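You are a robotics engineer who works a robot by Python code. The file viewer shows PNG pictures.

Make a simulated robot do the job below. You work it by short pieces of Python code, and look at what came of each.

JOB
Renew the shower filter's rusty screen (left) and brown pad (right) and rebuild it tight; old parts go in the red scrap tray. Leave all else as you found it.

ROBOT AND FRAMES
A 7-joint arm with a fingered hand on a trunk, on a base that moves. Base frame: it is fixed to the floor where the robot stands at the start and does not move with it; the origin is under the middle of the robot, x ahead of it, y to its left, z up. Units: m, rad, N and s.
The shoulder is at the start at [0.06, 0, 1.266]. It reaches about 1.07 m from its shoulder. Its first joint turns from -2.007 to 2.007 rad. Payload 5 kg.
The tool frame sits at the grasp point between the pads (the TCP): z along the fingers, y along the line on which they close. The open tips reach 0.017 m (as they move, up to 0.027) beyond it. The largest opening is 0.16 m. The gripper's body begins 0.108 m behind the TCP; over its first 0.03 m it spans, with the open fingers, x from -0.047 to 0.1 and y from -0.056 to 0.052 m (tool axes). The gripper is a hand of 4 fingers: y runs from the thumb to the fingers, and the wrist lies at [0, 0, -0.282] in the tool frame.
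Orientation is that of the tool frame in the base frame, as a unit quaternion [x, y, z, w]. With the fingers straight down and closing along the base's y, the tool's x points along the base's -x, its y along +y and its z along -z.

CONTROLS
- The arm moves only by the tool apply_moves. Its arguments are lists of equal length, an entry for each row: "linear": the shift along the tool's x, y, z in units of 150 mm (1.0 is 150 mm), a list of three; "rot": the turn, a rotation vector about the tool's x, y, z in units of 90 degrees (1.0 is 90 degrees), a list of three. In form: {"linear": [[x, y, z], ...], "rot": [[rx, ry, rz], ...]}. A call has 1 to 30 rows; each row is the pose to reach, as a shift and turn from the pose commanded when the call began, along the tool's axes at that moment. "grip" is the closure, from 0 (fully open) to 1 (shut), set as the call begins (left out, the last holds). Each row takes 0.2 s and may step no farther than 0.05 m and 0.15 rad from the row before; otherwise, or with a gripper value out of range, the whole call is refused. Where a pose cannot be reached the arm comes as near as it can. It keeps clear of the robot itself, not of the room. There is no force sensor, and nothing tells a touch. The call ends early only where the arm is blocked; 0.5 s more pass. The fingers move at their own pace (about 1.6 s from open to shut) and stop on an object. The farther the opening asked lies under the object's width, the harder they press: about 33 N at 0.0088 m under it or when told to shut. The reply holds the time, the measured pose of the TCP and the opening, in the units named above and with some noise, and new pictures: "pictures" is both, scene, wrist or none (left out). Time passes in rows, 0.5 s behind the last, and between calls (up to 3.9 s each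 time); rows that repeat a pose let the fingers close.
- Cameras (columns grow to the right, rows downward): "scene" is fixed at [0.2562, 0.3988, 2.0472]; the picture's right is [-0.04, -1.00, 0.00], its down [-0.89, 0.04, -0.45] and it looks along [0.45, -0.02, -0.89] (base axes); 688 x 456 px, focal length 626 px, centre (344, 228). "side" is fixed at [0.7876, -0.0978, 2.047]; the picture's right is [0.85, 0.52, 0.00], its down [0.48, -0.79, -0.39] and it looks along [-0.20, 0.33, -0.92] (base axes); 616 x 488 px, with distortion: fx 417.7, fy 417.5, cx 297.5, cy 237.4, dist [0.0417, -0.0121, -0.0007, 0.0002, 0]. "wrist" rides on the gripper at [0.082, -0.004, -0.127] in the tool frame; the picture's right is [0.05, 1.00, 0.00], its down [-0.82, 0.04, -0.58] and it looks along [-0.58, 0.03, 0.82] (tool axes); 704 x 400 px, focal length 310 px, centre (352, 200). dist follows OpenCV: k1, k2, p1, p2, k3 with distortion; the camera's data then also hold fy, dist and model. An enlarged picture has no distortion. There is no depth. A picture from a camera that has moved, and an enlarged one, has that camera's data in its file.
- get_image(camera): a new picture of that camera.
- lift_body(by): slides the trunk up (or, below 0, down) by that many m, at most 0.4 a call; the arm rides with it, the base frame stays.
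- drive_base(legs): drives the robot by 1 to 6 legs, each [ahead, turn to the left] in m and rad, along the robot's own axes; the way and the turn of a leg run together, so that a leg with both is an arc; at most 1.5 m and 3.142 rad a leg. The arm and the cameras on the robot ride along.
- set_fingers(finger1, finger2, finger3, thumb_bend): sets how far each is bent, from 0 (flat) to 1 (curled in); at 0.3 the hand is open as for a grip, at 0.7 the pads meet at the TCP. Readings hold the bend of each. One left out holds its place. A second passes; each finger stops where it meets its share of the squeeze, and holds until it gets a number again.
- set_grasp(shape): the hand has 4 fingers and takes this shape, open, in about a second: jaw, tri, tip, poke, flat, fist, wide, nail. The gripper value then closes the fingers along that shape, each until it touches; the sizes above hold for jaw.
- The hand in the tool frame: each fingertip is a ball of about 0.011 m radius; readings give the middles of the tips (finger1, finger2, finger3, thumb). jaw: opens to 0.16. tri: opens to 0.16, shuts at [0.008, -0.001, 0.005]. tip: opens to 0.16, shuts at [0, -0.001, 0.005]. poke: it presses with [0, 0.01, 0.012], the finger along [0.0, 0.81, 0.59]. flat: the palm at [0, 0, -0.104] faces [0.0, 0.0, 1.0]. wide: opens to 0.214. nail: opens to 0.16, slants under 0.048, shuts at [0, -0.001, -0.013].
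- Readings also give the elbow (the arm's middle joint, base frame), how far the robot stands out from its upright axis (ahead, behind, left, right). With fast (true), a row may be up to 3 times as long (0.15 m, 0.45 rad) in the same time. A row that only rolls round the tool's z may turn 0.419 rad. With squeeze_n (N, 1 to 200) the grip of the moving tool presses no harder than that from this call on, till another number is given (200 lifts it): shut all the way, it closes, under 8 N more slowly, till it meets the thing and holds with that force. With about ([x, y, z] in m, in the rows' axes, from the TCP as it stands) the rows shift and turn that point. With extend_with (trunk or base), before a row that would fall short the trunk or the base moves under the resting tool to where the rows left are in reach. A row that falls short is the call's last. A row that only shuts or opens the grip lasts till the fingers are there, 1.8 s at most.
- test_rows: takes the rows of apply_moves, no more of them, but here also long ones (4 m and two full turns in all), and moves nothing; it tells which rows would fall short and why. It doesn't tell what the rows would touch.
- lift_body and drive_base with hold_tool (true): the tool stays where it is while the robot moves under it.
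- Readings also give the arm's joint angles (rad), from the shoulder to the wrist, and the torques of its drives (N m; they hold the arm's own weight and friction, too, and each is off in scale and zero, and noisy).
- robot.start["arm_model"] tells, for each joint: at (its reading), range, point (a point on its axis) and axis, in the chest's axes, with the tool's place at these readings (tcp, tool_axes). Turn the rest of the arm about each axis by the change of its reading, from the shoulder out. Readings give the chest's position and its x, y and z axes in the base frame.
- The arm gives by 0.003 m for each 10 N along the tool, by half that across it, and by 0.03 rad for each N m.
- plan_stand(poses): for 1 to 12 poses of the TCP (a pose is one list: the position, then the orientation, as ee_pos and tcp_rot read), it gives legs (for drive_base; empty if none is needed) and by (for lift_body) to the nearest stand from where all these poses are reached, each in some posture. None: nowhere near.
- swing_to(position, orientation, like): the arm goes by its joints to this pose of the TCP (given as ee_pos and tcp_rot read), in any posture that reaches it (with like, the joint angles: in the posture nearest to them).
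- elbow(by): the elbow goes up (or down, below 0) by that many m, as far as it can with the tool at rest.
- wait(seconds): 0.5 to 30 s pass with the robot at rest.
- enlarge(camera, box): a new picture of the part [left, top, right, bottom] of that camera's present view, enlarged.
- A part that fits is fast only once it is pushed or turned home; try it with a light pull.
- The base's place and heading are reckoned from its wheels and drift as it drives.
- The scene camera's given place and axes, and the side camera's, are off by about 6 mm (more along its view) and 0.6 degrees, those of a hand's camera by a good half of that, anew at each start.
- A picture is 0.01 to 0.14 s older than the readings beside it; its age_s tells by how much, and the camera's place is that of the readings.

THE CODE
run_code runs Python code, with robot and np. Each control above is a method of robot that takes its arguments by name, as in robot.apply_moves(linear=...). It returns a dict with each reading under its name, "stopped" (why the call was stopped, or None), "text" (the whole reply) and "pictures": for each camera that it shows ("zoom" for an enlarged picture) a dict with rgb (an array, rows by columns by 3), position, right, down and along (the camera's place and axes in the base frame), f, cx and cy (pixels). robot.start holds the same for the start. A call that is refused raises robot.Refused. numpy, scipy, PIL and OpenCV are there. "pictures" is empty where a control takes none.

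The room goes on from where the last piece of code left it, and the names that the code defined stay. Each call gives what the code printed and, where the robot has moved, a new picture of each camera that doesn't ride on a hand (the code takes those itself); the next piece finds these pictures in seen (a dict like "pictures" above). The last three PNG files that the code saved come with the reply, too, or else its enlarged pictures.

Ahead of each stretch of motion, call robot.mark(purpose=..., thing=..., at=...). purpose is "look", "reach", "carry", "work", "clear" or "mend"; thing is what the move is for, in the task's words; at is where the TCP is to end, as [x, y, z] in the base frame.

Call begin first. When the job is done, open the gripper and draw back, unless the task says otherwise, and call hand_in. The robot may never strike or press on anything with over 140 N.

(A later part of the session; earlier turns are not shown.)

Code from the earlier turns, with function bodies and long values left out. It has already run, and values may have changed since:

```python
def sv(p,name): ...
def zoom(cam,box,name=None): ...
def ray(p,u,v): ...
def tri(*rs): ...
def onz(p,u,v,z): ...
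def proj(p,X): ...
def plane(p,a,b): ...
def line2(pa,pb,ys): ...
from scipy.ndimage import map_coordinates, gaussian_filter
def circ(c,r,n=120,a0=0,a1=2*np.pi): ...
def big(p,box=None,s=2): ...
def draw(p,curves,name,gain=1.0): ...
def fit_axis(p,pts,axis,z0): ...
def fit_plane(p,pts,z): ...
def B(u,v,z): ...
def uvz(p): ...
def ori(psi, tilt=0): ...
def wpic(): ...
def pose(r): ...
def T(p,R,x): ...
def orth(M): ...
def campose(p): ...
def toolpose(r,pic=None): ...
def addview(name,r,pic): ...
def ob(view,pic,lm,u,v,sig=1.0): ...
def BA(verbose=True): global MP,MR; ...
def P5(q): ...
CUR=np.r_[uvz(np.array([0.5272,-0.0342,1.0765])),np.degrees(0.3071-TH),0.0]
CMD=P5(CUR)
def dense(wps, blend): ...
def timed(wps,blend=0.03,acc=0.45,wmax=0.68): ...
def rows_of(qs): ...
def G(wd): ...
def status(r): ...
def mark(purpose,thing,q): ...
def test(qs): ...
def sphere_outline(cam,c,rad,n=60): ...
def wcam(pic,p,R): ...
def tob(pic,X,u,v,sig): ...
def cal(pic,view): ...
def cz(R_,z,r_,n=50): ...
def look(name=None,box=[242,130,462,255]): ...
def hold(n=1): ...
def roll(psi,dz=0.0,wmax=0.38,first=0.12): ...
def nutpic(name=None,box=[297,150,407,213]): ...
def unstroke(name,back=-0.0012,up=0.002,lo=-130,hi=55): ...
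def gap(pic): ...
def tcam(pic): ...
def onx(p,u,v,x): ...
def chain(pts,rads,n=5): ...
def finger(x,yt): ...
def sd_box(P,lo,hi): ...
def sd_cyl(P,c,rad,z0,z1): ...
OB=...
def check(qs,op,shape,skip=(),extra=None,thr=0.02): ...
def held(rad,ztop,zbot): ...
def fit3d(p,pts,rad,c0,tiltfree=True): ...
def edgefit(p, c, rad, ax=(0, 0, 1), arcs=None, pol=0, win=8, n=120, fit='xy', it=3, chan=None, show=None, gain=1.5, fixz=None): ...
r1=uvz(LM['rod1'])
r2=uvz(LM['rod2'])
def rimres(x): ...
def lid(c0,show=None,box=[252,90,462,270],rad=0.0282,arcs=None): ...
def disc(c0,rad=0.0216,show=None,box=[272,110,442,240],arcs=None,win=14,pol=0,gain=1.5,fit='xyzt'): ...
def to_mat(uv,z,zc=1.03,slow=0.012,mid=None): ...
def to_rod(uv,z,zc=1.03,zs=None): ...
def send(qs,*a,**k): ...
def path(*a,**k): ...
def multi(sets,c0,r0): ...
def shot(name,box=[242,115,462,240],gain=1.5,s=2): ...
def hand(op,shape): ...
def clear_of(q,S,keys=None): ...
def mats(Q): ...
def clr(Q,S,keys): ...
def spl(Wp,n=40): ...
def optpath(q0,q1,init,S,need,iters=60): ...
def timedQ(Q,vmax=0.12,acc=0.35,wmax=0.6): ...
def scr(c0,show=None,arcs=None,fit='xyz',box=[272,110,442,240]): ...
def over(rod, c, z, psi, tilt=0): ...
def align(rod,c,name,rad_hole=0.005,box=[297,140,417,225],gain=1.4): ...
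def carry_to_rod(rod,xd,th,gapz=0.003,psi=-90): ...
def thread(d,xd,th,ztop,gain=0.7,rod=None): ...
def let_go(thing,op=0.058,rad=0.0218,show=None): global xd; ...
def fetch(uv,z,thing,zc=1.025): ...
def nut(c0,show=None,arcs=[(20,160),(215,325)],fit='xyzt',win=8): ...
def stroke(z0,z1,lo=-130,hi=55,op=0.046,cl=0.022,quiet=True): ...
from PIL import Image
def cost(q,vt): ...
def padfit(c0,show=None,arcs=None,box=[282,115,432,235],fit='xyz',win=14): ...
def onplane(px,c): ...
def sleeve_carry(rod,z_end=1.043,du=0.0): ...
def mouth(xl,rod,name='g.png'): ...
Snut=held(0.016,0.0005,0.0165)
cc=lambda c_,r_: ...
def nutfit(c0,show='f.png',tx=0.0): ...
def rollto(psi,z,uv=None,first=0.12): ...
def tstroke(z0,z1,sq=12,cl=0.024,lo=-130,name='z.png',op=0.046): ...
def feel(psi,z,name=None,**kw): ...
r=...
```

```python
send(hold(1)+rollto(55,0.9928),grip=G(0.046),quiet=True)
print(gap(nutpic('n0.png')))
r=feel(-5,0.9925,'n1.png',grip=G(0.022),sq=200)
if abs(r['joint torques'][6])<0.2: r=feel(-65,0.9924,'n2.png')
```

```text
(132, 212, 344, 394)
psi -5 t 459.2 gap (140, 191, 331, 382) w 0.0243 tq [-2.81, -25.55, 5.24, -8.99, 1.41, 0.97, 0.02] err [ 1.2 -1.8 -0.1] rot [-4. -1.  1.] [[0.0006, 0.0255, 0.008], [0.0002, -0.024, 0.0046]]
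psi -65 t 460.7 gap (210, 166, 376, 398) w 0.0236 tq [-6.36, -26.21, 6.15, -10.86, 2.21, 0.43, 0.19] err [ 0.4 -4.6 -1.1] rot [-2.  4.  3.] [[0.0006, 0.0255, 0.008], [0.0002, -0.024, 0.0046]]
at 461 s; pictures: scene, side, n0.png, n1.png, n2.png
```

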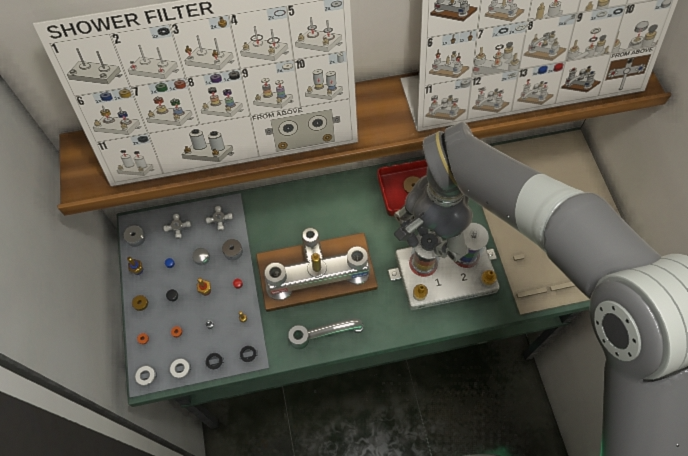

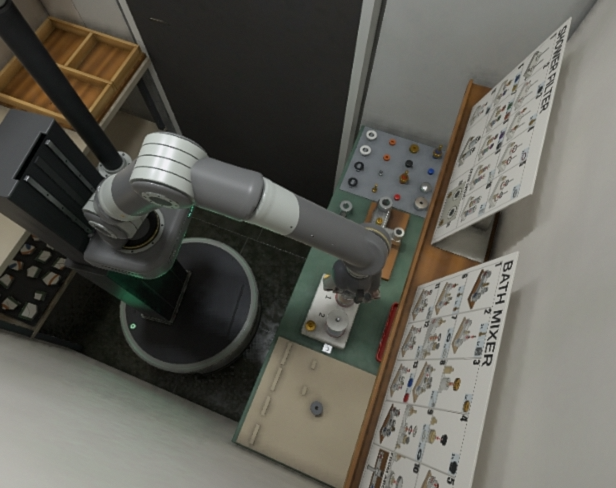

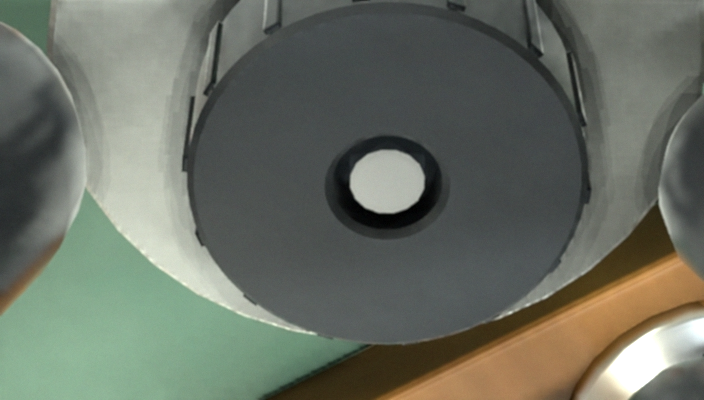

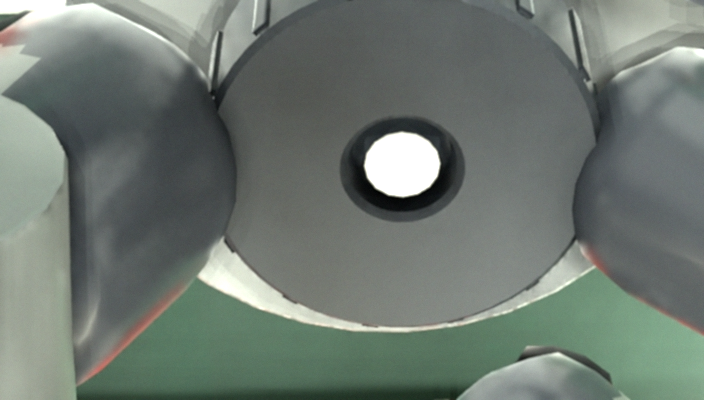

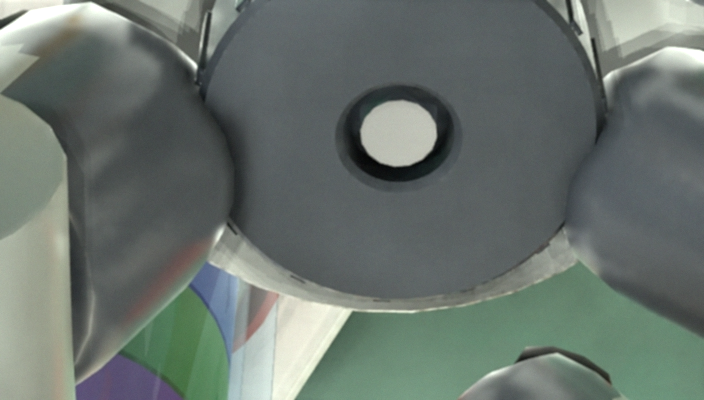

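```python
Stip=np.vstack([hand(0.16,'tip'),hand(0.046,'tipsq')])
for ps in (-65,-40,-20,-90,-110,-130): print(ps,{k:round(v*1000) for k,v in clear_of([r1[0],r1[1],0.9925,ps,0],Stip).items() if v<0.03})
r=robot.set_grasp(shape='tip');LAST=r;print(r['stopped'],r['grip_width'])
qs=rollto(-20,0.9925,first=0.05);
g=np.array([r1[0],r1[1],0.9925,-20,0])
qs=[CUR+(g-CUR)*f for f in (0.06,0.2,0.38,0.56,0.74,0.88,0.97,1.0)]
r=send(qs,grip=G(0.044));print(r['fingertips'])
def ribs(name=None):
    pic=zoom('wrist',[292,130,422,215]);tc=tcam(pic);p,R=toolpose(LAST,pic)
    g=gaussian_filter(np.asarray(pic['rgb']).astype(float).mean(2),1)
    # rod's end face: bright disc in the middle
    sub=g[150:300,280:440];m=sub>0.5*(sub.max()+np.median(sub));ys,xs=np.nonzero(m);px=np.array([xs.mean()+280.5,ys.mean()+150.5])
    z=(R.inv().apply(B(0,0,0.9876)-B(0,0,uvz(p)[2])))[2]
    d=tc['right']*(px[0]-tc['cx'])/tc['f']+tc['down']*(px[1]-tc['cy'])/tc['f']+tc['along'];c=tc['position']+d*(z-tc['position'][2])/d[2]
    a=np.radians(np.arange(-55,55,0.25));rows=[]
    for dz in np.linspace(0.001,0.011,40):
        uv=proj(tc,c+np.stack([0.0159*np.cos(a),0.0159*np.sin(a),0*a+dz],1))-0.5;rows.append(map_coordinates(g,[uv[:,1],uv[:,0]],order=1))
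    U=np.array(rows);e=np.abs(np.gradient(U[8:30].mean(0)));e=np.minimum(e,np.percentile(e,92))
    ph=np.degrees(np.angle((e*np.exp(1j*14*a)).sum())/14);amp={n:round(abs((e*np.exp(1j*n*a)).sum())/e.sum(),2) for n in (12,14,16)}
    if name: Image.fromarray(np.clip(pic['rgb']*1.8,0,255).astype(np.uint8)).save(name)
    psi=CUR[3]+np.degrees(uvz((R*CMD[1].inv()).as_rotvec())[2])
    print('nut axis in tool',np.round(c,4),'rib phase tool',round(ph,1),'world',round((psi-ph)%(360/14),1),amp);return c,ph
c,ph=ribs('n0.png')
```

```text
-65 {'rod1': 19, 'col1': 5}
-40 {'rod1': 19, 'col1': 5, 'col2': 26}
-20 {'rod1': 19, 'rod2': 16, 'col1': 5, 'col2': 5}
-90 {'rod1': 19, 'col1': 5}
-110 {'rod1': 19, 'col1': 5}
-130 {'rod1': 19, 'col1': 5, 'col2': 20}
None 0.1588
t 463.7 uvz [0.7702 0.1039 0.9923] err mm [-0.2  0.2 -0.2] rot err mrad [-2. -1.  0.] w 0.0493 stop None
   j [0.295, 0.574, 0.393, 1.67, -0.562, 1.115, -1.199] tq [-1.02, -25.68, 2.35, -11.26, 0.14, 0.07, 0.01] elbow [0.446 0.005 1.47 ] tips [0.0004, 0.0329, 0.007] [-0.0002, -0.0417, 0.0049]
[[0.0295, 0.1247, -0.0146], [0.0004, 0.0329, 0.007], [-0.0301, 0.125, -0.0148], [-0.0002, -0.0417, 0.0049]]
nut axis in tool [-0.0011 -0.      0.0044] rib phase tool -4.7 world 10.5 {12: np.float64(0.36), 14: np.float64(0.59), 16: np.float64(0.12)}
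at 464 s; pictures: scene, side, n0.png
```

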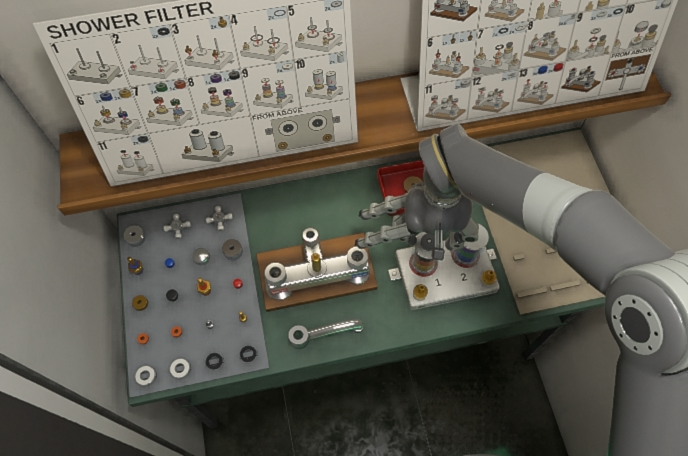

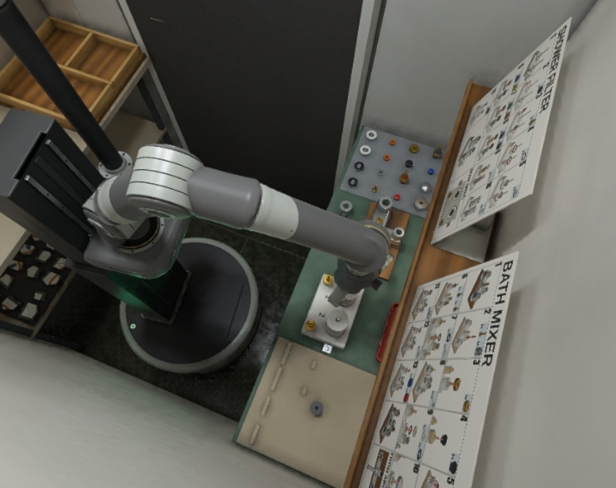

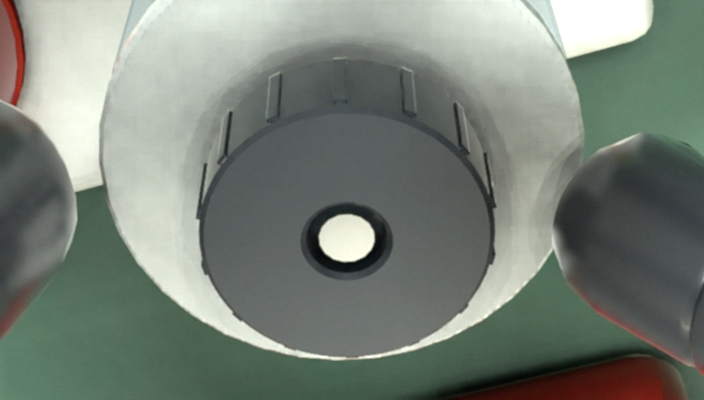

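```python
def turn(dpsi,name,**kw):
    n=max(2,int(np.ceil(abs(dpsi)/7)));f=(1-np.cos(np.pi*np.arange(1,n+1)/n))/2*0.5+0.5*np.arange(1,n+1)/n
    r=send((hold(1) if kw else [])+[CUR+np.array([0,0,0,dpsi*x,0]) for x in f],quiet=True,**kw);p,R=pose(r)
    print('psi',CUR[3],'t',r['time_s'],'w',r['grip_width'],'tq',r['joint torques'],'err',np.round(uvz(p-CMD[0])*1000,1),'rot',np.round(uvz((R*CMD[1].inv()).as_rotvec())*1000),np.round(np.array(r['fingertips'])[[1,3]],4).tolist())
    ribs(name);return r
r=turn(-18,'n1.png',grip=G(0.020),sq=200)
```

```text
psi -38.0 t 465.6 w 0.0307 tq [1.78, -27.37, 0.7, -11.64, -0.37, 0.28, 0.25] err [-0.5  1.2 -2.5] rot [ 6.  4. 10.] [[-0.0003, 0.0217, 0.005], [0.0002, -0.0258, 0.0031]]
nut axis in tool [-0.0012 -0.0009  0.0022] rib phase tool -9.9 world 23.8 {12: np.float64(0.38), 14: np.float64(0.59), 16: np.float64(0.13)}
at 466 s; pictures: scene, side, n1.png
```

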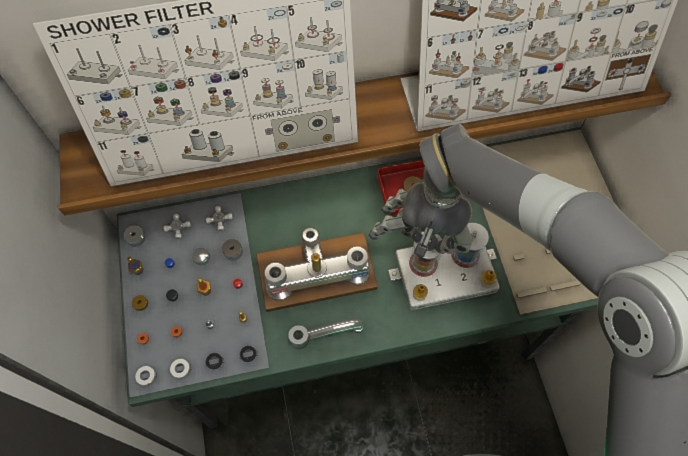

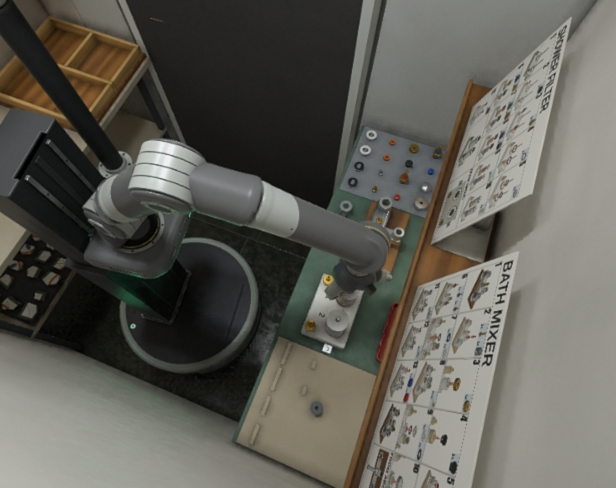

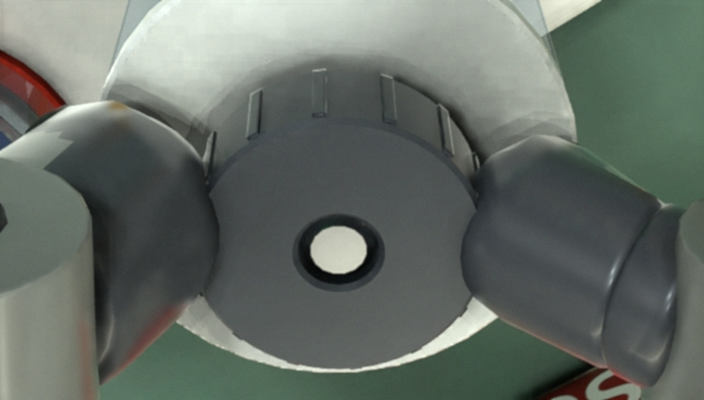

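```python
r=turn(-18,'n1.png')
```

```text
psi -56.0 t 466.6 w 0.03 tq [3.84, -27.36, -3.0, -12.02, -1.54, -0.11, 0.3] err [-1.   3.6 -1.9] rot [ 1. -3. 12.] [[0.0004, 0.0213, 0.0046], [0.0003, -0.0256, 0.002]]
nut axis in tool [-0.0037 -0.0012  0.0026] rib phase tool 4.6 world 17.2 {12: np.float64(0.22), 14: np.float64(0.61), 16: np.float64(0.19)}
at 467 s; pictures: scene, side, n1.png
```

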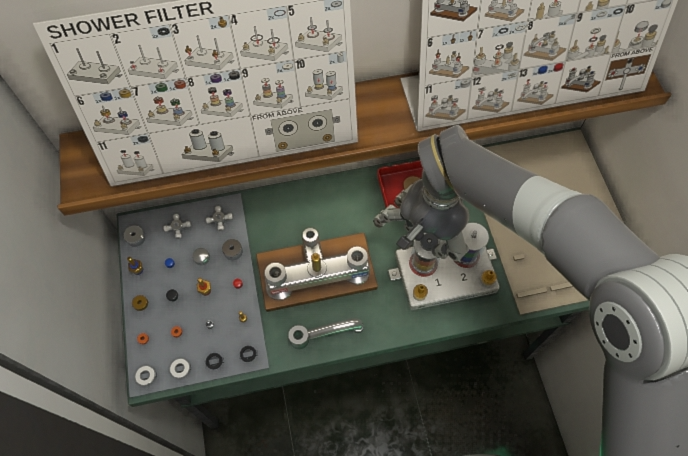

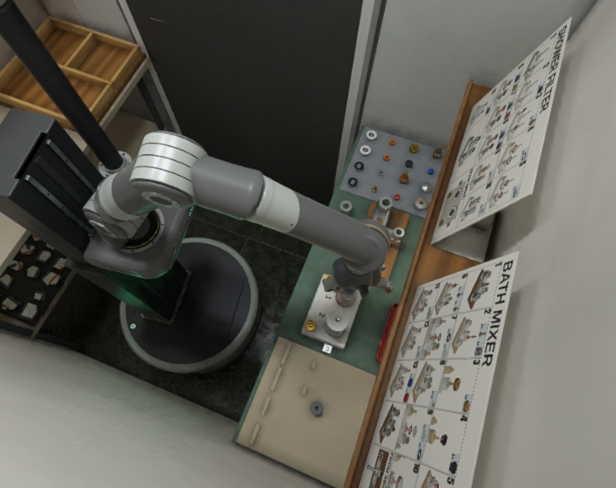

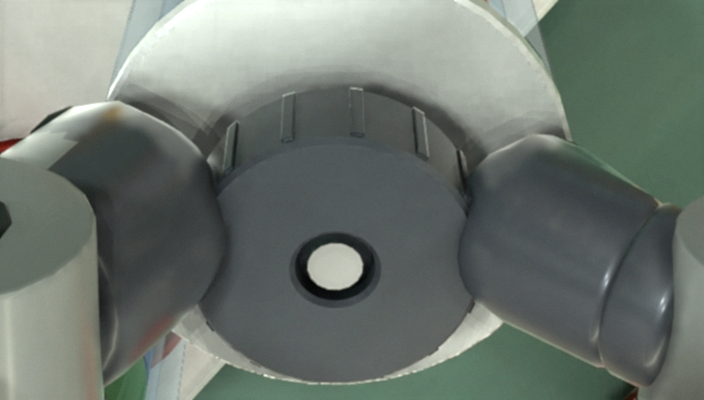

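```python
r=send(hold(2),grip=G(0.040));c,ph=ribs('n0.png')
o=uvz(ori(CUR[3]).apply([c[0],c[1],0]));print('offset',o)
```

```text
t 467.7 uvz [0.7705 0.103  0.9911] err mm [ 0.1 -0.8 -1.4] rot err mrad [-2. -3.  3.] w 0.0386 stop None
   j [0.197, 0.555, 0.26, 1.67, -0.469, 1.098, -0.632] tq [-0.53, -26.07, 1.65, -11.06, 0.0, 0.09, 0.01] elbow [0.438 0.025 1.473] tips [-0.0001, 0.0264, 0.0046] [-0.0003, -0.03, 0.0029]
nut axis in tool [0.0003 0.0004 0.0037] rib phase tool 3.5 world 17.8 {12: np.float64(0.23), 14: np.float64(0.65), 16: np.float64(0.14)}
offset [0.0002 0.0005 0.    ]
at 468 s; pictures: scene, side, n0.png
```

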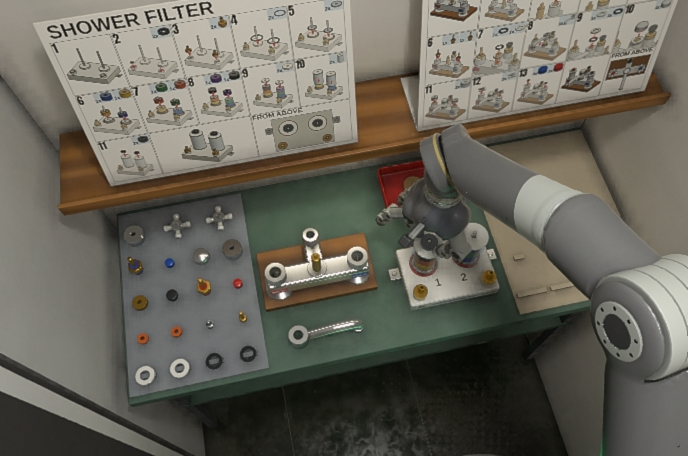

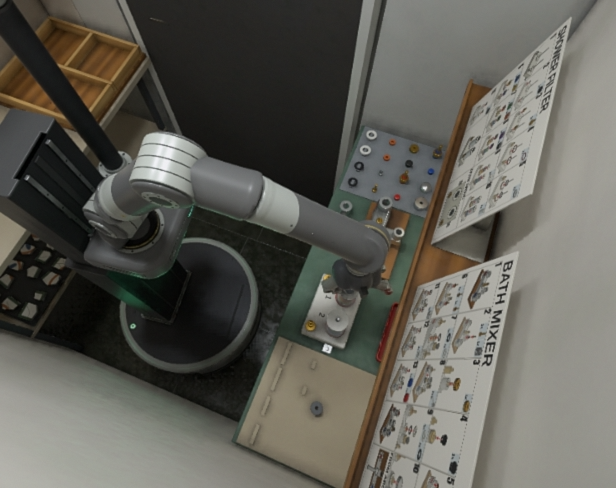

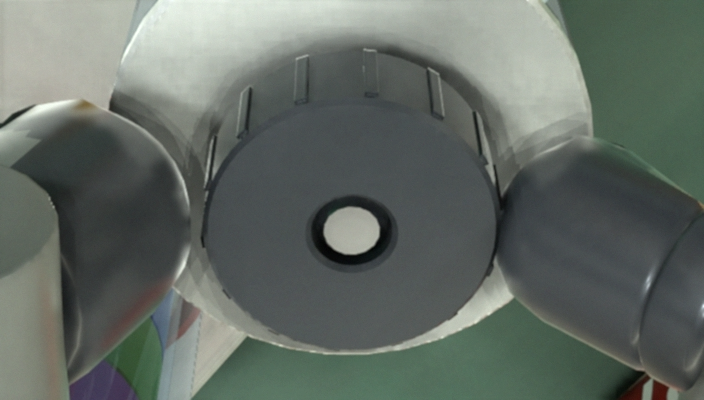

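```python
r=turn(-18,'n1.png',grip=G(0.016),sq=200)
```

```text
psi -74.0 t 470.0 w 0.0301 tq [2.09, -28.67, -0.87, -12.75, -0.18, 0.47, 0.34] err [ 0.1  0.8 -1.3] rot [ 2. -4. 10.] [[0.0002, 0.0218, 0.0044], [0.0001, -0.0248, 0.0021]]
nut axis in tool [-0.0011  0.0001  0.0041] rib phase tool -5.9 world 9.7 {12: np.float64(0.45), 14: np.float64(0.62), 16: np.float64(0.18)}
at 470 s; pictures: scene, side, n1.png
```

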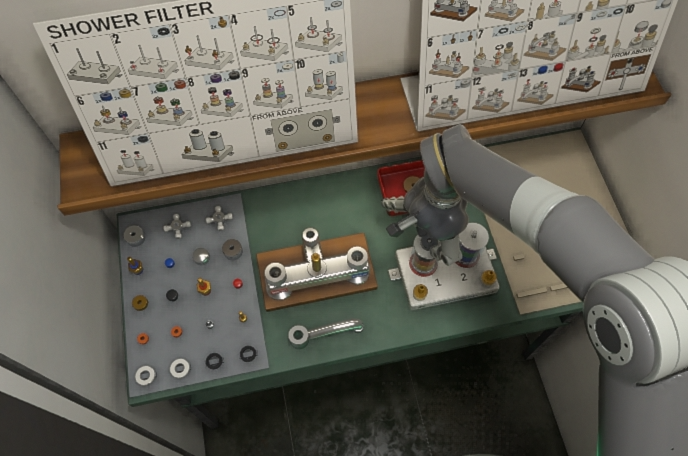

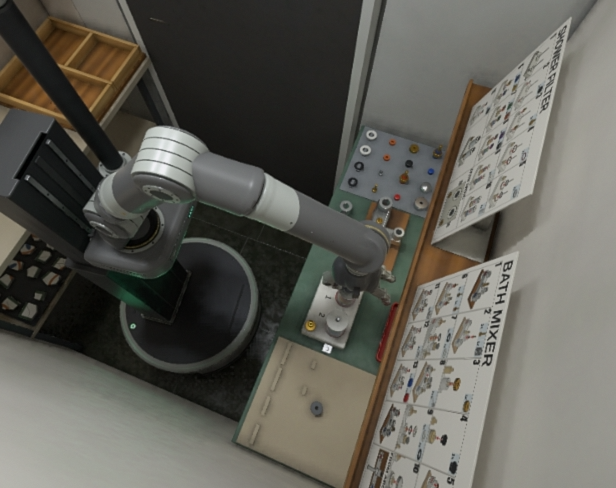

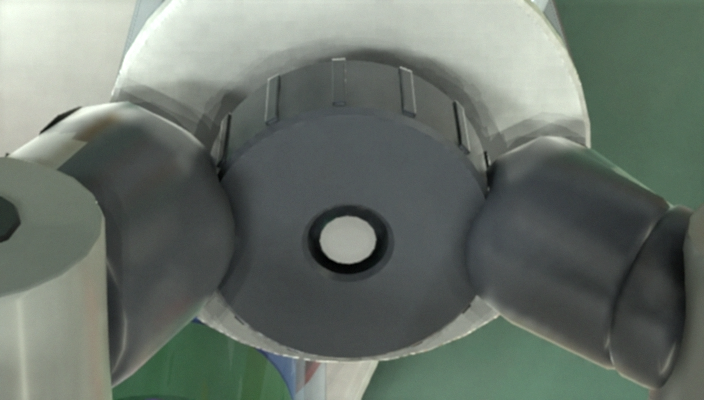

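```python
r=turn(-18,'n1.png')
```

```text
psi -92.0 t 471.0 w 0.0301 tq [1.18, -27.7, -1.53, -12.03, 0.07, 0.82, 0.61] err [ 0.5 -1.2 -1.1] rot [-2. -1. 18.] [[0.0002, 0.0224, 0.0052], [0.0003, -0.0251, 0.0029]]
nut axis in tool [ 0.0003 -0.      0.0032] rib phase tool -10.8 world 22.7 {12: np.float64(0.43), 14: np.float64(0.61), 16: np.float64(0.21)}
at 471 s; pictures: scene, side, n1.png
```

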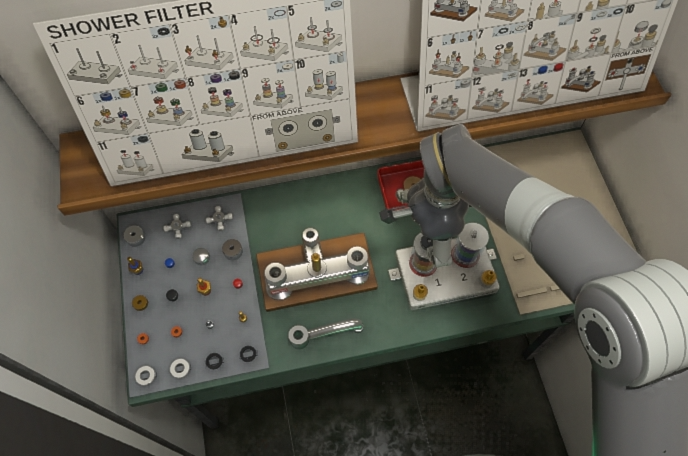

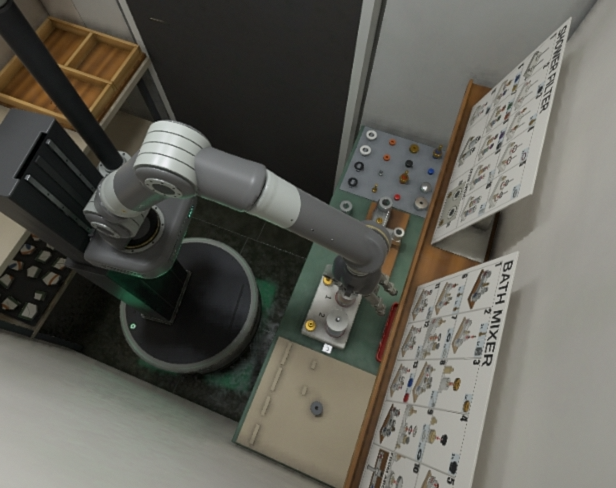

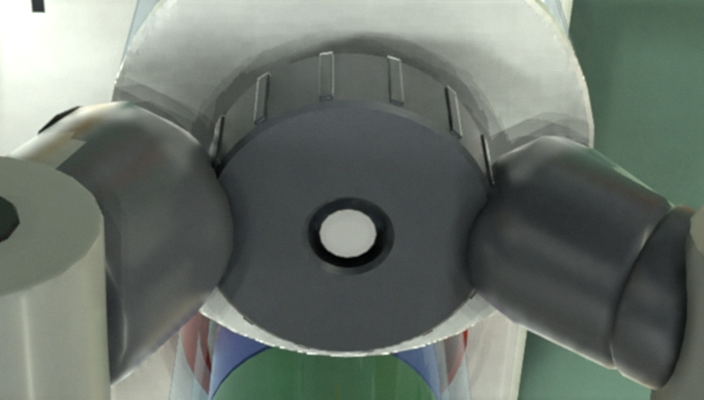

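```python
r=turn(-10,'n1.png')
```

```text
psi -102.0 t 471.7 w 0.03 tq [-2.77, -27.99, 1.53, -11.96, 0.96, 0.05, 0.09] err [-0.3 -4.3 -3.2] rot [-4. -5.  4.] [[-0.0002, 0.022, 0.0049], [0.0003, -0.0251, 0.0029]]
nut axis in tool [ 0.0038 -0.0003  0.003 ] rib phase tool 7.3 world 19.5 {12: np.float64(0.34), 14: np.float64(0.51), 16: np.float64(0.14)}
at 472 s; pictures: scene, side, n1.png
```

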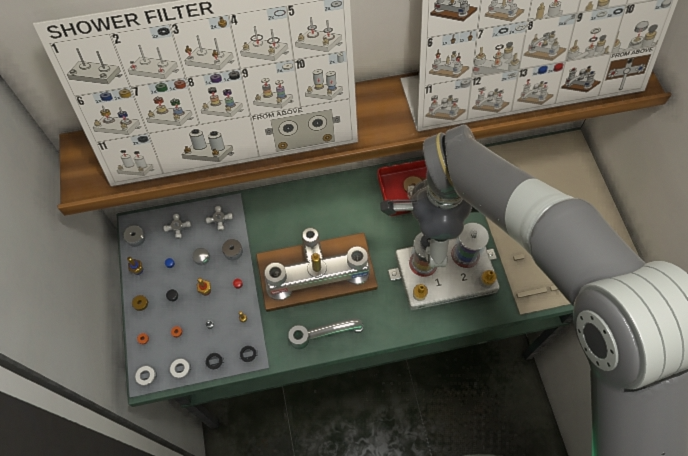

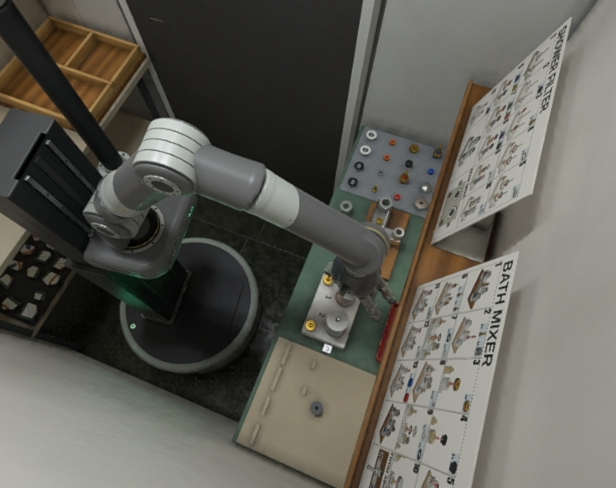

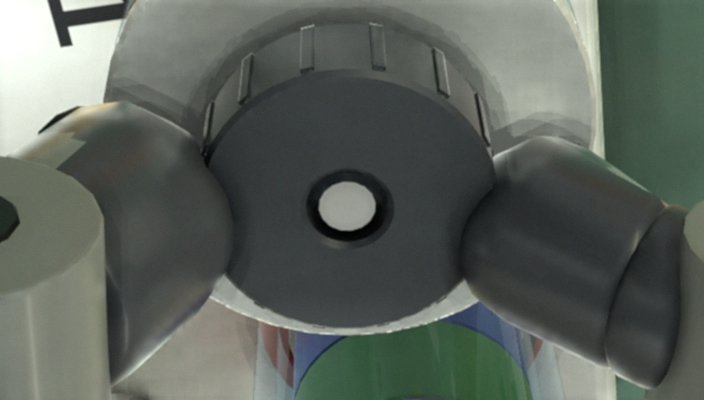

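```python
r=send(hold(1)+rollto(-62,0.9928),grip=G(0.042));c,ph=ribs('n0.png')
r=turn(-16,'n1.png',grip=G(0.016),sq=200)
```

```text
t 474.6 uvz [0.7702 0.1049 0.9913] err mm [-0.2  1.2 -1.5] rot err mrad [ 0.  0. -2.] w 0.0428 stop None
   j [0.175, 0.55, 0.229, 1.676, -0.442, 1.091, -0.539] tq [-1.04, -25.95, 1.23, -11.91, -0.03, -0.11, -0.05] elbow [0.437 0.029 1.475] tips [0.0001, 0.0319, 0.0054] [0.0004, -0.0325, 0.004]
nut axis in tool [-0.001   0.0006  0.0039] rib phase tool -3.5 world 18.6 {12: np.float64(0.24), 14: np.float64(0.67), 16: np.float64(0.18)}
psi -78.0 t 476.3 w 0.0269 tq [3.3, -28.22, -2.39, -11.73, -1.13, -0.11, 0.31] err [-1.   4.4 -1.9] rot [3. 0. 9.] [[0.0001, 0.0222, 0.0058], [-0.0006, -0.0246, 0.0034]]
nut axis in tool [-0.0049  0.0003  0.0035] rib phase tool 6.2 world 19.2 {12: np.float64(0.28), 14: np.float64(0.5), 16: np.float64(0.18)}
at 476 s; pictures: scene, side, n0.png, n1.png
```

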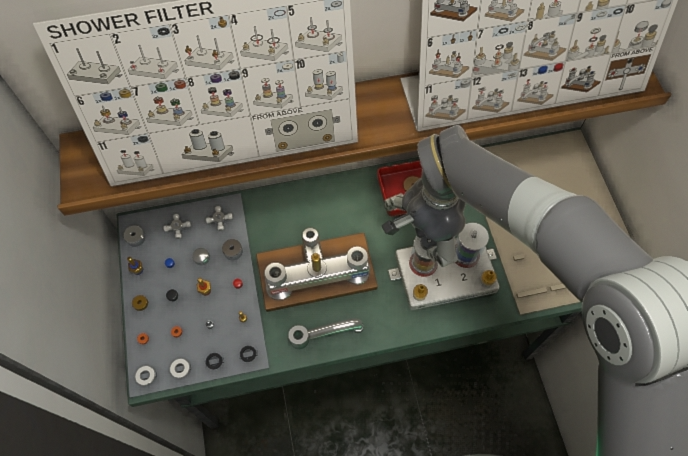

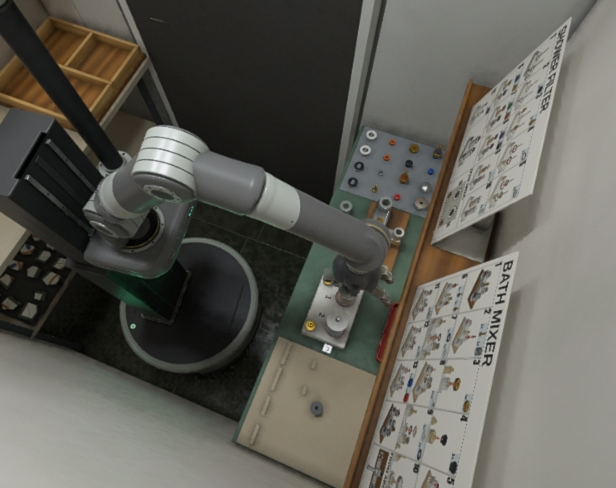

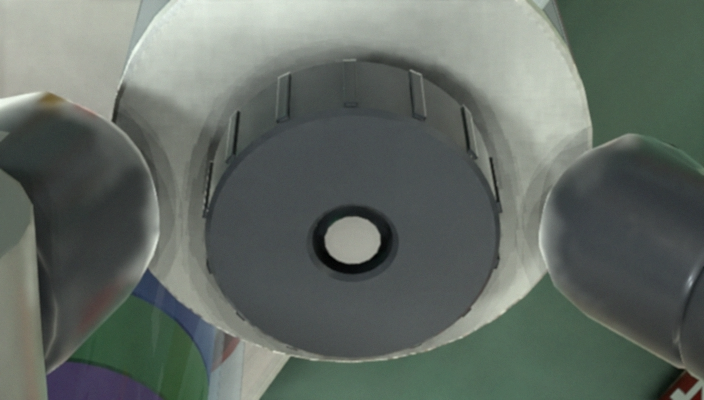

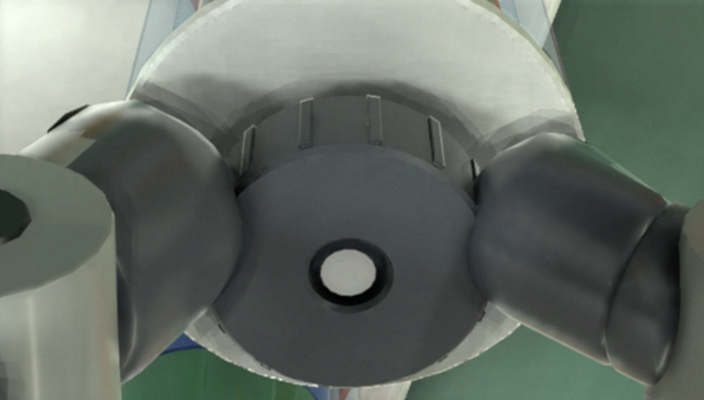

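```python
z0=uvz(np.array(LAST['ee_pos']))[2]
r=send([CUR+[0,0,0.0015,0,0],CUR+[0,0,0.003,0,0]]);c,ph=ribs('n0.png');print('rise',uvz(np.array(r['ee_pos']))[2]-z0)
print(gap(nutpic('n1.png',box=[297,160,407,223])))
mark('clear','left nut',[CUR[0],CUR[1],1.03])
r=send(hold(1),grip=G(0.05));c,ph=ribs('n2.png');print(gap(nutpic()))
```

```text
t 476.9 uvz [0.7694 0.1081 0.9914] err mm [-1.   4.4 -4.4] rot err mrad [4. 1. 9.] w 0.0269 stop None
   j [0.155, 0.548, 0.206, 1.676, -0.421, 1.091, -0.283] tq [3.62, -31.26, -2.49, -14.54, -1.22, 0.02, 0.22] elbow [0.436 0.034 1.476] tips [0.0001, 0.0222, 0.0058] [-0.0006, -0.0246, 0.0034]
nut axis in tool [-0.005   0.0004  0.0039] rib phase tool 6.0 world 19.4 {12: np.float64(0.28), 14: np.float64(0.49), 16: np.float64(0.15)}
rise 0.0004999999999999449
(124, 205, 329, 383)
t 478.4 uvz [0.7699 0.1042 0.9955] err mm [-0.5  0.4 -0.3] rot err mrad [3. 0. 0.] w 0.0501 stop None
   j [0.155, 0.546, 0.201, 1.67, -0.424, 1.1, -0.279] tq [-0.52, -25.82, 1.03, -11.06, -0.02, 0.05, -0.05] elbow [0.436 0.03  1.478] tips [0.0003, 0.0345, 0.006] [-0.0009, -0.0365, 0.0044]
nut axis in tool [-0.0012  0.0003  0.0077] rib phase tool 5.6 world 19.3 {12: np.float64(0.32), 14: np.float64(0.55), 16: np.float64(0.12)}
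(135, 205, 340, 382)
at 478 s; pictures: scene, side, n0.png, n1.png, n2.png
```

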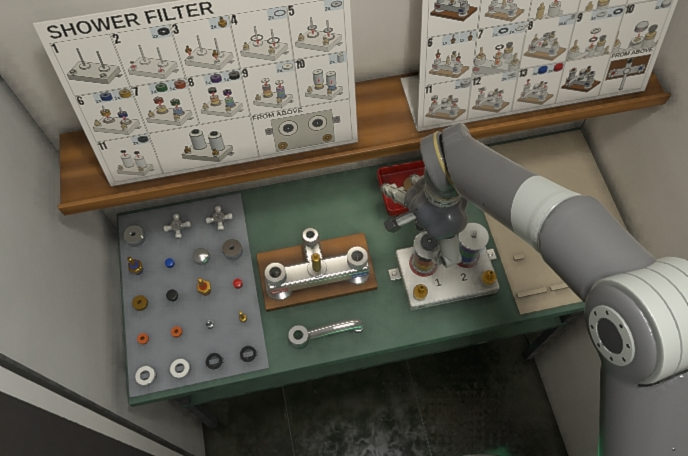

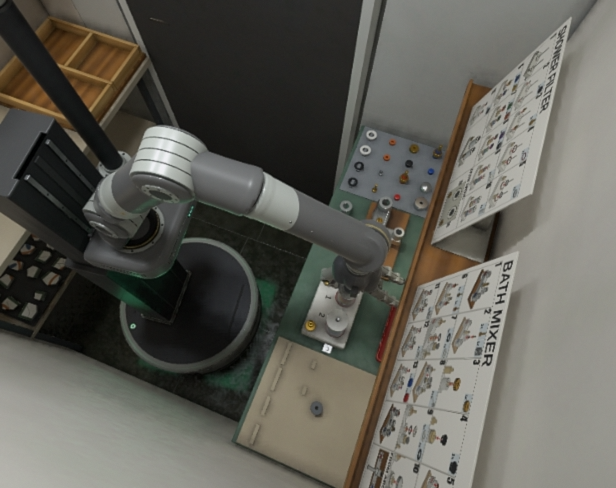

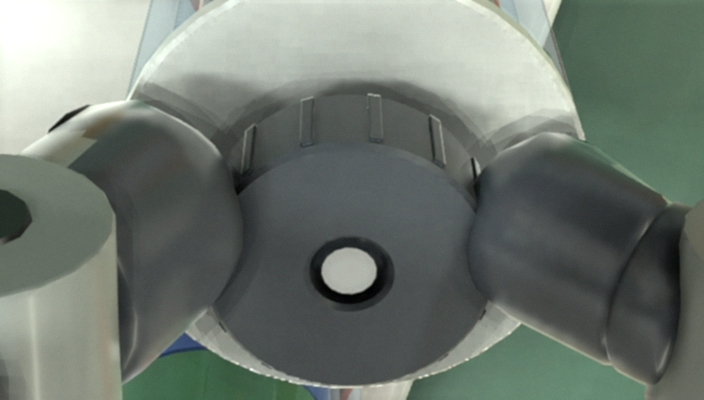

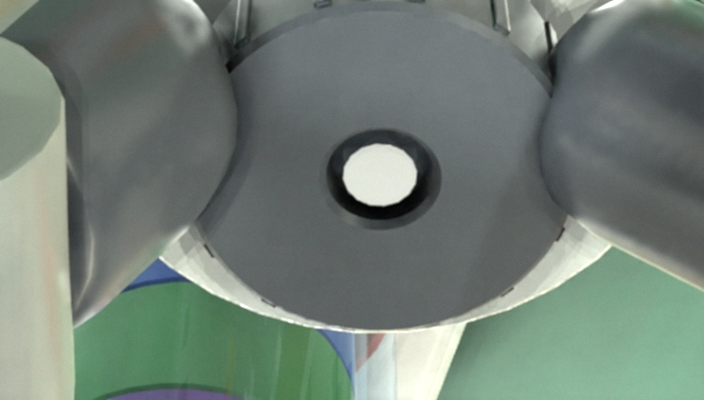

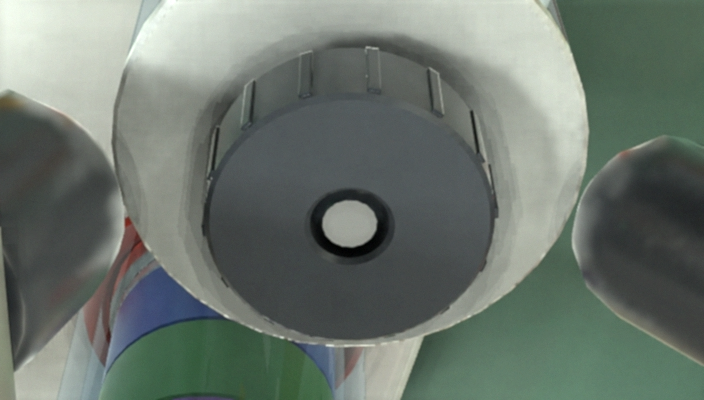

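```python
OB['nutA']=('c',r1,0.0165,0.97,0.988)
g=[0.7945,-0.1958,0.900,-90,0]
qs=path(([CUR[0],CUR[1],1.026,-80,0],0.12,0.018),([0.778,-0.05,1.024,-88,0],0.2,0.04),([0.792,-0.18,0.965,-90,0],0.18,0.04),(g,0.12))
check(qs,0.05,'tip',thr=0.025)
mark('reach','right nut',[g[0],g[1],0.8745])
r=send(qs)
r=robot.set_grasp(shape='jaw');LAST=r;print(r['stopped'],r['grip_width'])
pic=zoom('wrist',[292,100,422,190]);tc=tcam(pic);p,R=toolpose(LAST,pic)
c0=R.inv().apply(B(0.7947,-0.196,0.871)-p)
xn,e=edgefit(tc,c0,0.0157,fit='xyz',win=16,arcs=[(170,359),(0,10)]);xn,e=edgefit(tc,xn[:3],0.0157,fit='xyz',win=5,show='f.png',gain=2);print(xn,e,uvz(T(p,R,xn[:3])),uvz(p))
zoom('scene',[390,215,510,315],'s.png')
```

```text
clear mm {'shelf': (22.2, [0.0, 0.0, -0.282]), 'rod1': (21.1, [0.0, -0.037, 0.004]), 'col1': (8.1, [0.0, 0.036, 0.006]), 'nutm2': (19.6, [0.0, 0.036, 0.006]), 'nutA': (8.6, [0.0, 0.036, 0.006])}
t 481.5 uvz [ 0.7932 -0.1957  0.8989] err mm [-1.3  0.1 -1.1] rot err mrad [ 3. -0. -1.] w 0.0503 stop None
   j [0.543, 0.806, 0.068, 1.47, -0.333, 1.014, -0.592] tq [-1.03, -31.54, 0.55, -10.79, 0.15, -0.06, -0.03] elbow [ 0.484 -0.092  1.404] tips [0.0003, 0.0345, 0.006] [-0.0009, -0.0365, 0.0044]
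None 0.1596
[-0.0013  0.0022  0.0271  0.0157  0.      0.    ] 1.0361646841188603 [ 0.7957 -0.1957  0.873 ] [ 0.7934 -0.1945  0.9001]
at 482 s; pictures: scene, side, f.png, s.png
```

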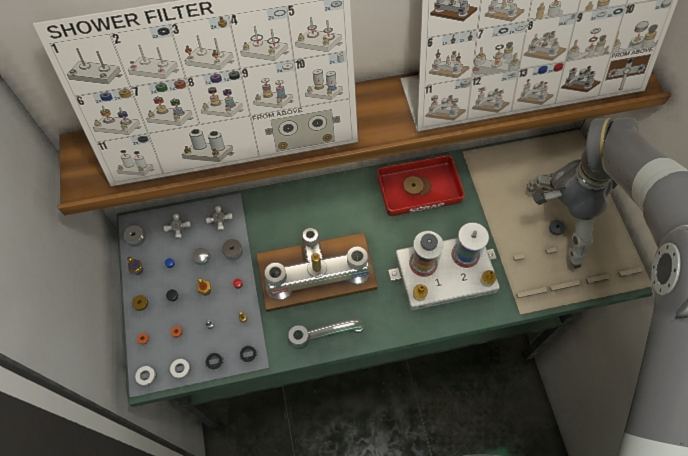

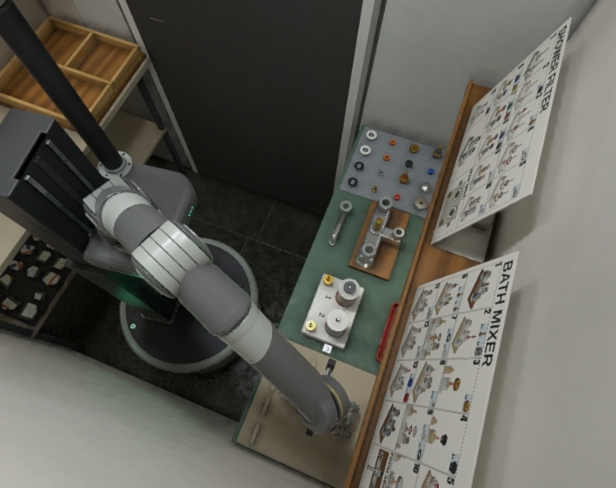

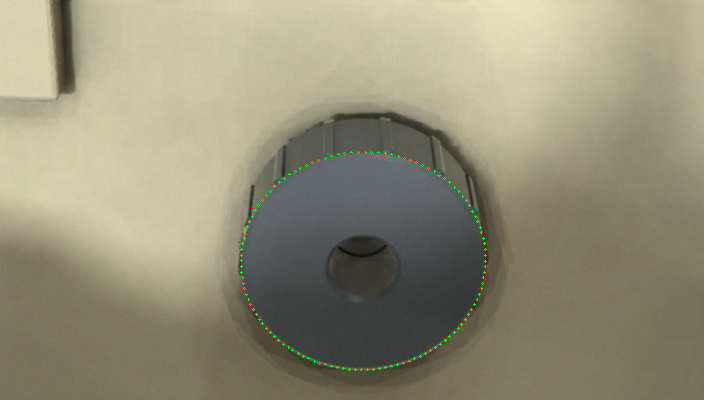

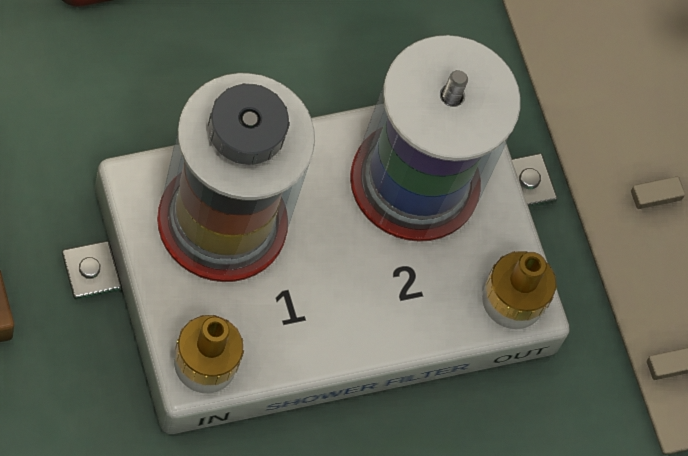

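```python
g=np.array([0.7950,-0.1966,0.8747,-90,0])
qs=[CUR+(g-CUR)*f for f in (0.05,0.15,0.28,0.42,0.56,0.70,0.83,0.94,1.0)]
r=send(qs,grip=G(0.042),sq=200)
xn,pic=nut(np.array([0,0.001,0.0005]),show='f.png',win=12);print(r['fingertips'])
```

```text
t 484.7 uvz [ 0.7949 -0.1958  0.8741] err mm [-0.1  0.8 -0.6] rot err mrad [ 3. -3. -1.] w 0.0455 stop None
   j [0.543, 0.85, 0.066, 1.463, -0.323, 0.967, -0.578] tq [-0.19, -31.32, 0.36, -10.35, 0.05, 0.03, 0.0] elbow [ 0.496 -0.093  1.392] tips [0.0007, 0.029, 0.0051] [0.0005, -0.0359, 0.0028]
nut in tool [ 0.0007  0.0008  0.001   0.0157  0.0232 -0.003 ] 0.37
[[0.0299, 0.0287, 0.0057], [0.0007, 0.029, 0.0051], [-0.0299, 0.0292, 0.0058], [0.0005, -0.0359, 0.0028]]
at 485 s; pictures: scene, side, f.png
```

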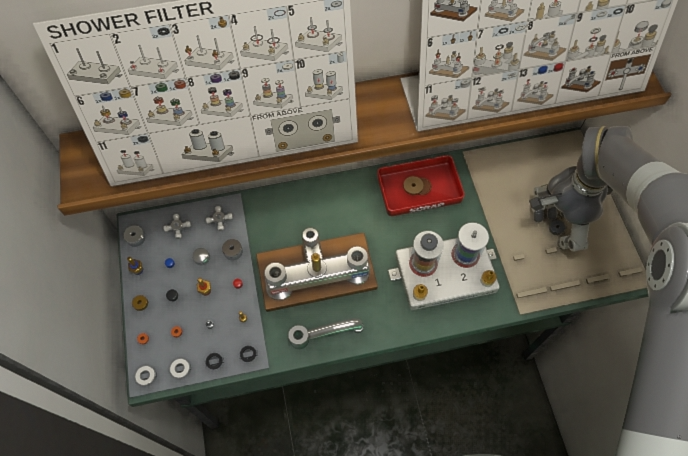

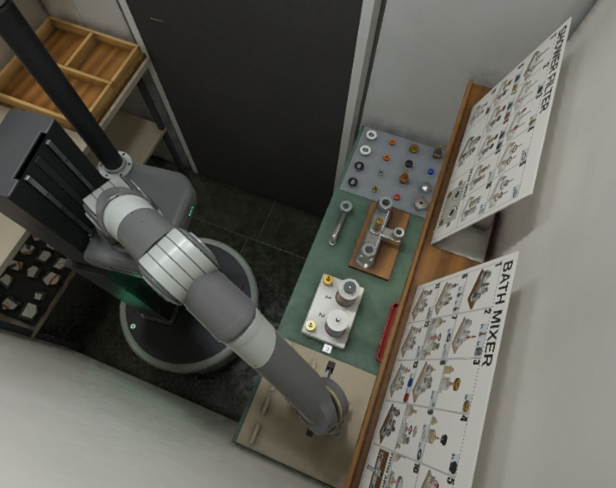

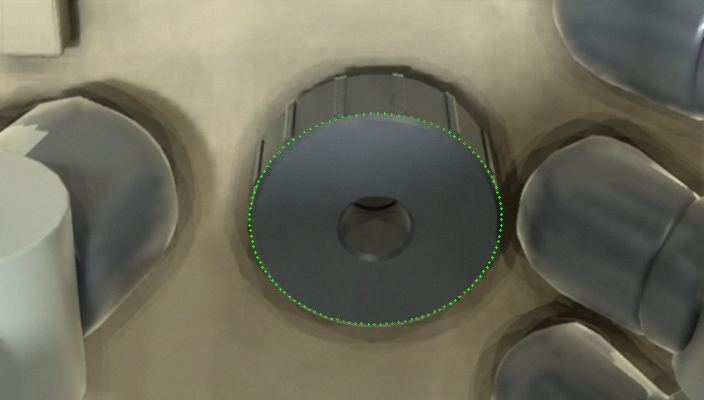

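```python
r=send(hold(2),grip=G(0.025),sq=6);print(r['fingertips'],r['bend'])
xn,pic=nut(xn[:3]+[0,0.001,0],show='n0.png',win=12,arcs=[(35,145),(215,325)])
OB.pop('nutm2',None)
if abs(xn[5])<0.07 and abs(xn[1])<0.0035:
    hov=np.array(over(r2,np.array([xn[0],xn[1]-0.0004,0]),1.030,55));print(hov)
    Q=spl([CUR,[CUR[0]-0.001,CUR[1]+0.001,0.905,-87,0],[0.787,-0.182,0.96,-62,0],[0.778,-0.135,1.01,-30,0],[0.773,-0.07,1.033,3,0],[0.772,-0.015,1.034,35,0],hov],100)
    Q[:,3]=np.maximum(Q[:,3],-90)
    qs=timedQ(Q,vmax=0.16,acc=0.3,wmax=0.68);check(qs,0.03,'jaw',extra=Snut,thr=0.025)
    mark('carry','right nut',[hov[0],hov[1],0.996]);r=send(qs);print(r['fingertips'])
    xn,pic=nut(xn[:3],show='f.png',win=10,arcs=[(35,145),(215,325)])
    pic=zoom('wrist',[292,110,422,200]);p,R=toolpose(LAST,pic);rt=R.inv().apply(B(*r2)-p);print(rt)
    draw(tcam(big(pic)),[cc(rt,0.003),cc(rt+[0,0,0.0155],0.005),cc(rt+[0,0,0.0155],0.0282)],'g.png',1.2)
```

```text
t 486.2 uvz [ 0.7947 -0.1957  0.8744] err mm [-0.3  0.9 -0.3] rot err mrad [ 3. -3. -1.] w 0.0259 stop None
   j [0.543, 0.85, 0.066, 1.463, -0.323, 0.967, -0.578] tq [-0.56, -31.1, 0.17, -10.49, 0.04, 0.02, -0.07] elbow [ 0.496 -0.093  1.392] tips [0.0001, 0.0245, 0.0073] [0.0003, -0.0259, 0.0029]
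[[0.0302, 0.02, 0.0063], [0.0001, 0.0245, 0.0073], [-0.0303, 0.0186, 0.006], [0.0003, -0.0259, 0.0029]] [0.66, 0.63, 0.66, 0.63]
nut in tool [ 0.0003  0.0007  0.0013  0.0157  0.0144 -0.035 ] 0.37
[ 0.7711  0.0138  1.03   55.      0.    ]
clear mm {'shelf': (19.9, [0.0, 0.0, -0.282]), 'mat': (5.7, [0.0, 0.026, 0.006]), 'rs2': (10.9, [0.0, -0.027, 0.004])}
t 491.1 uvz [0.7708 0.0149 1.0304] err mm [-0.3  1.1  0.4] rot err mrad [ 1. -2. -4.] w 0.0253 stop None
   j [0.642, 0.567, 0.649, 1.656, -0.723, 1.23, -2.606] tq [-0.35, -24.07, 3.93, -10.79, 0.12, 0.05, 0.03] elbow [ 0.42  -0.062  1.475] tips [0.0003, 0.0236, 0.0071] [0.0004, -0.0273, 0.0035]
[[0.0302, 0.0211, 0.0061], [0.0003, 0.0236, 0.0071], [-0.0293, 0.0196, 0.0055], [0.0004, -0.0273, 0.0035]]
nut in tool [ 0.0001 -0.0003  0.0023  0.0157  0.011  -0.0116] 0.27
[ 0.0011 -0.0003  0.0422]
at 491 s; pictures: scene, side, n0.png, f.png, g.png
```

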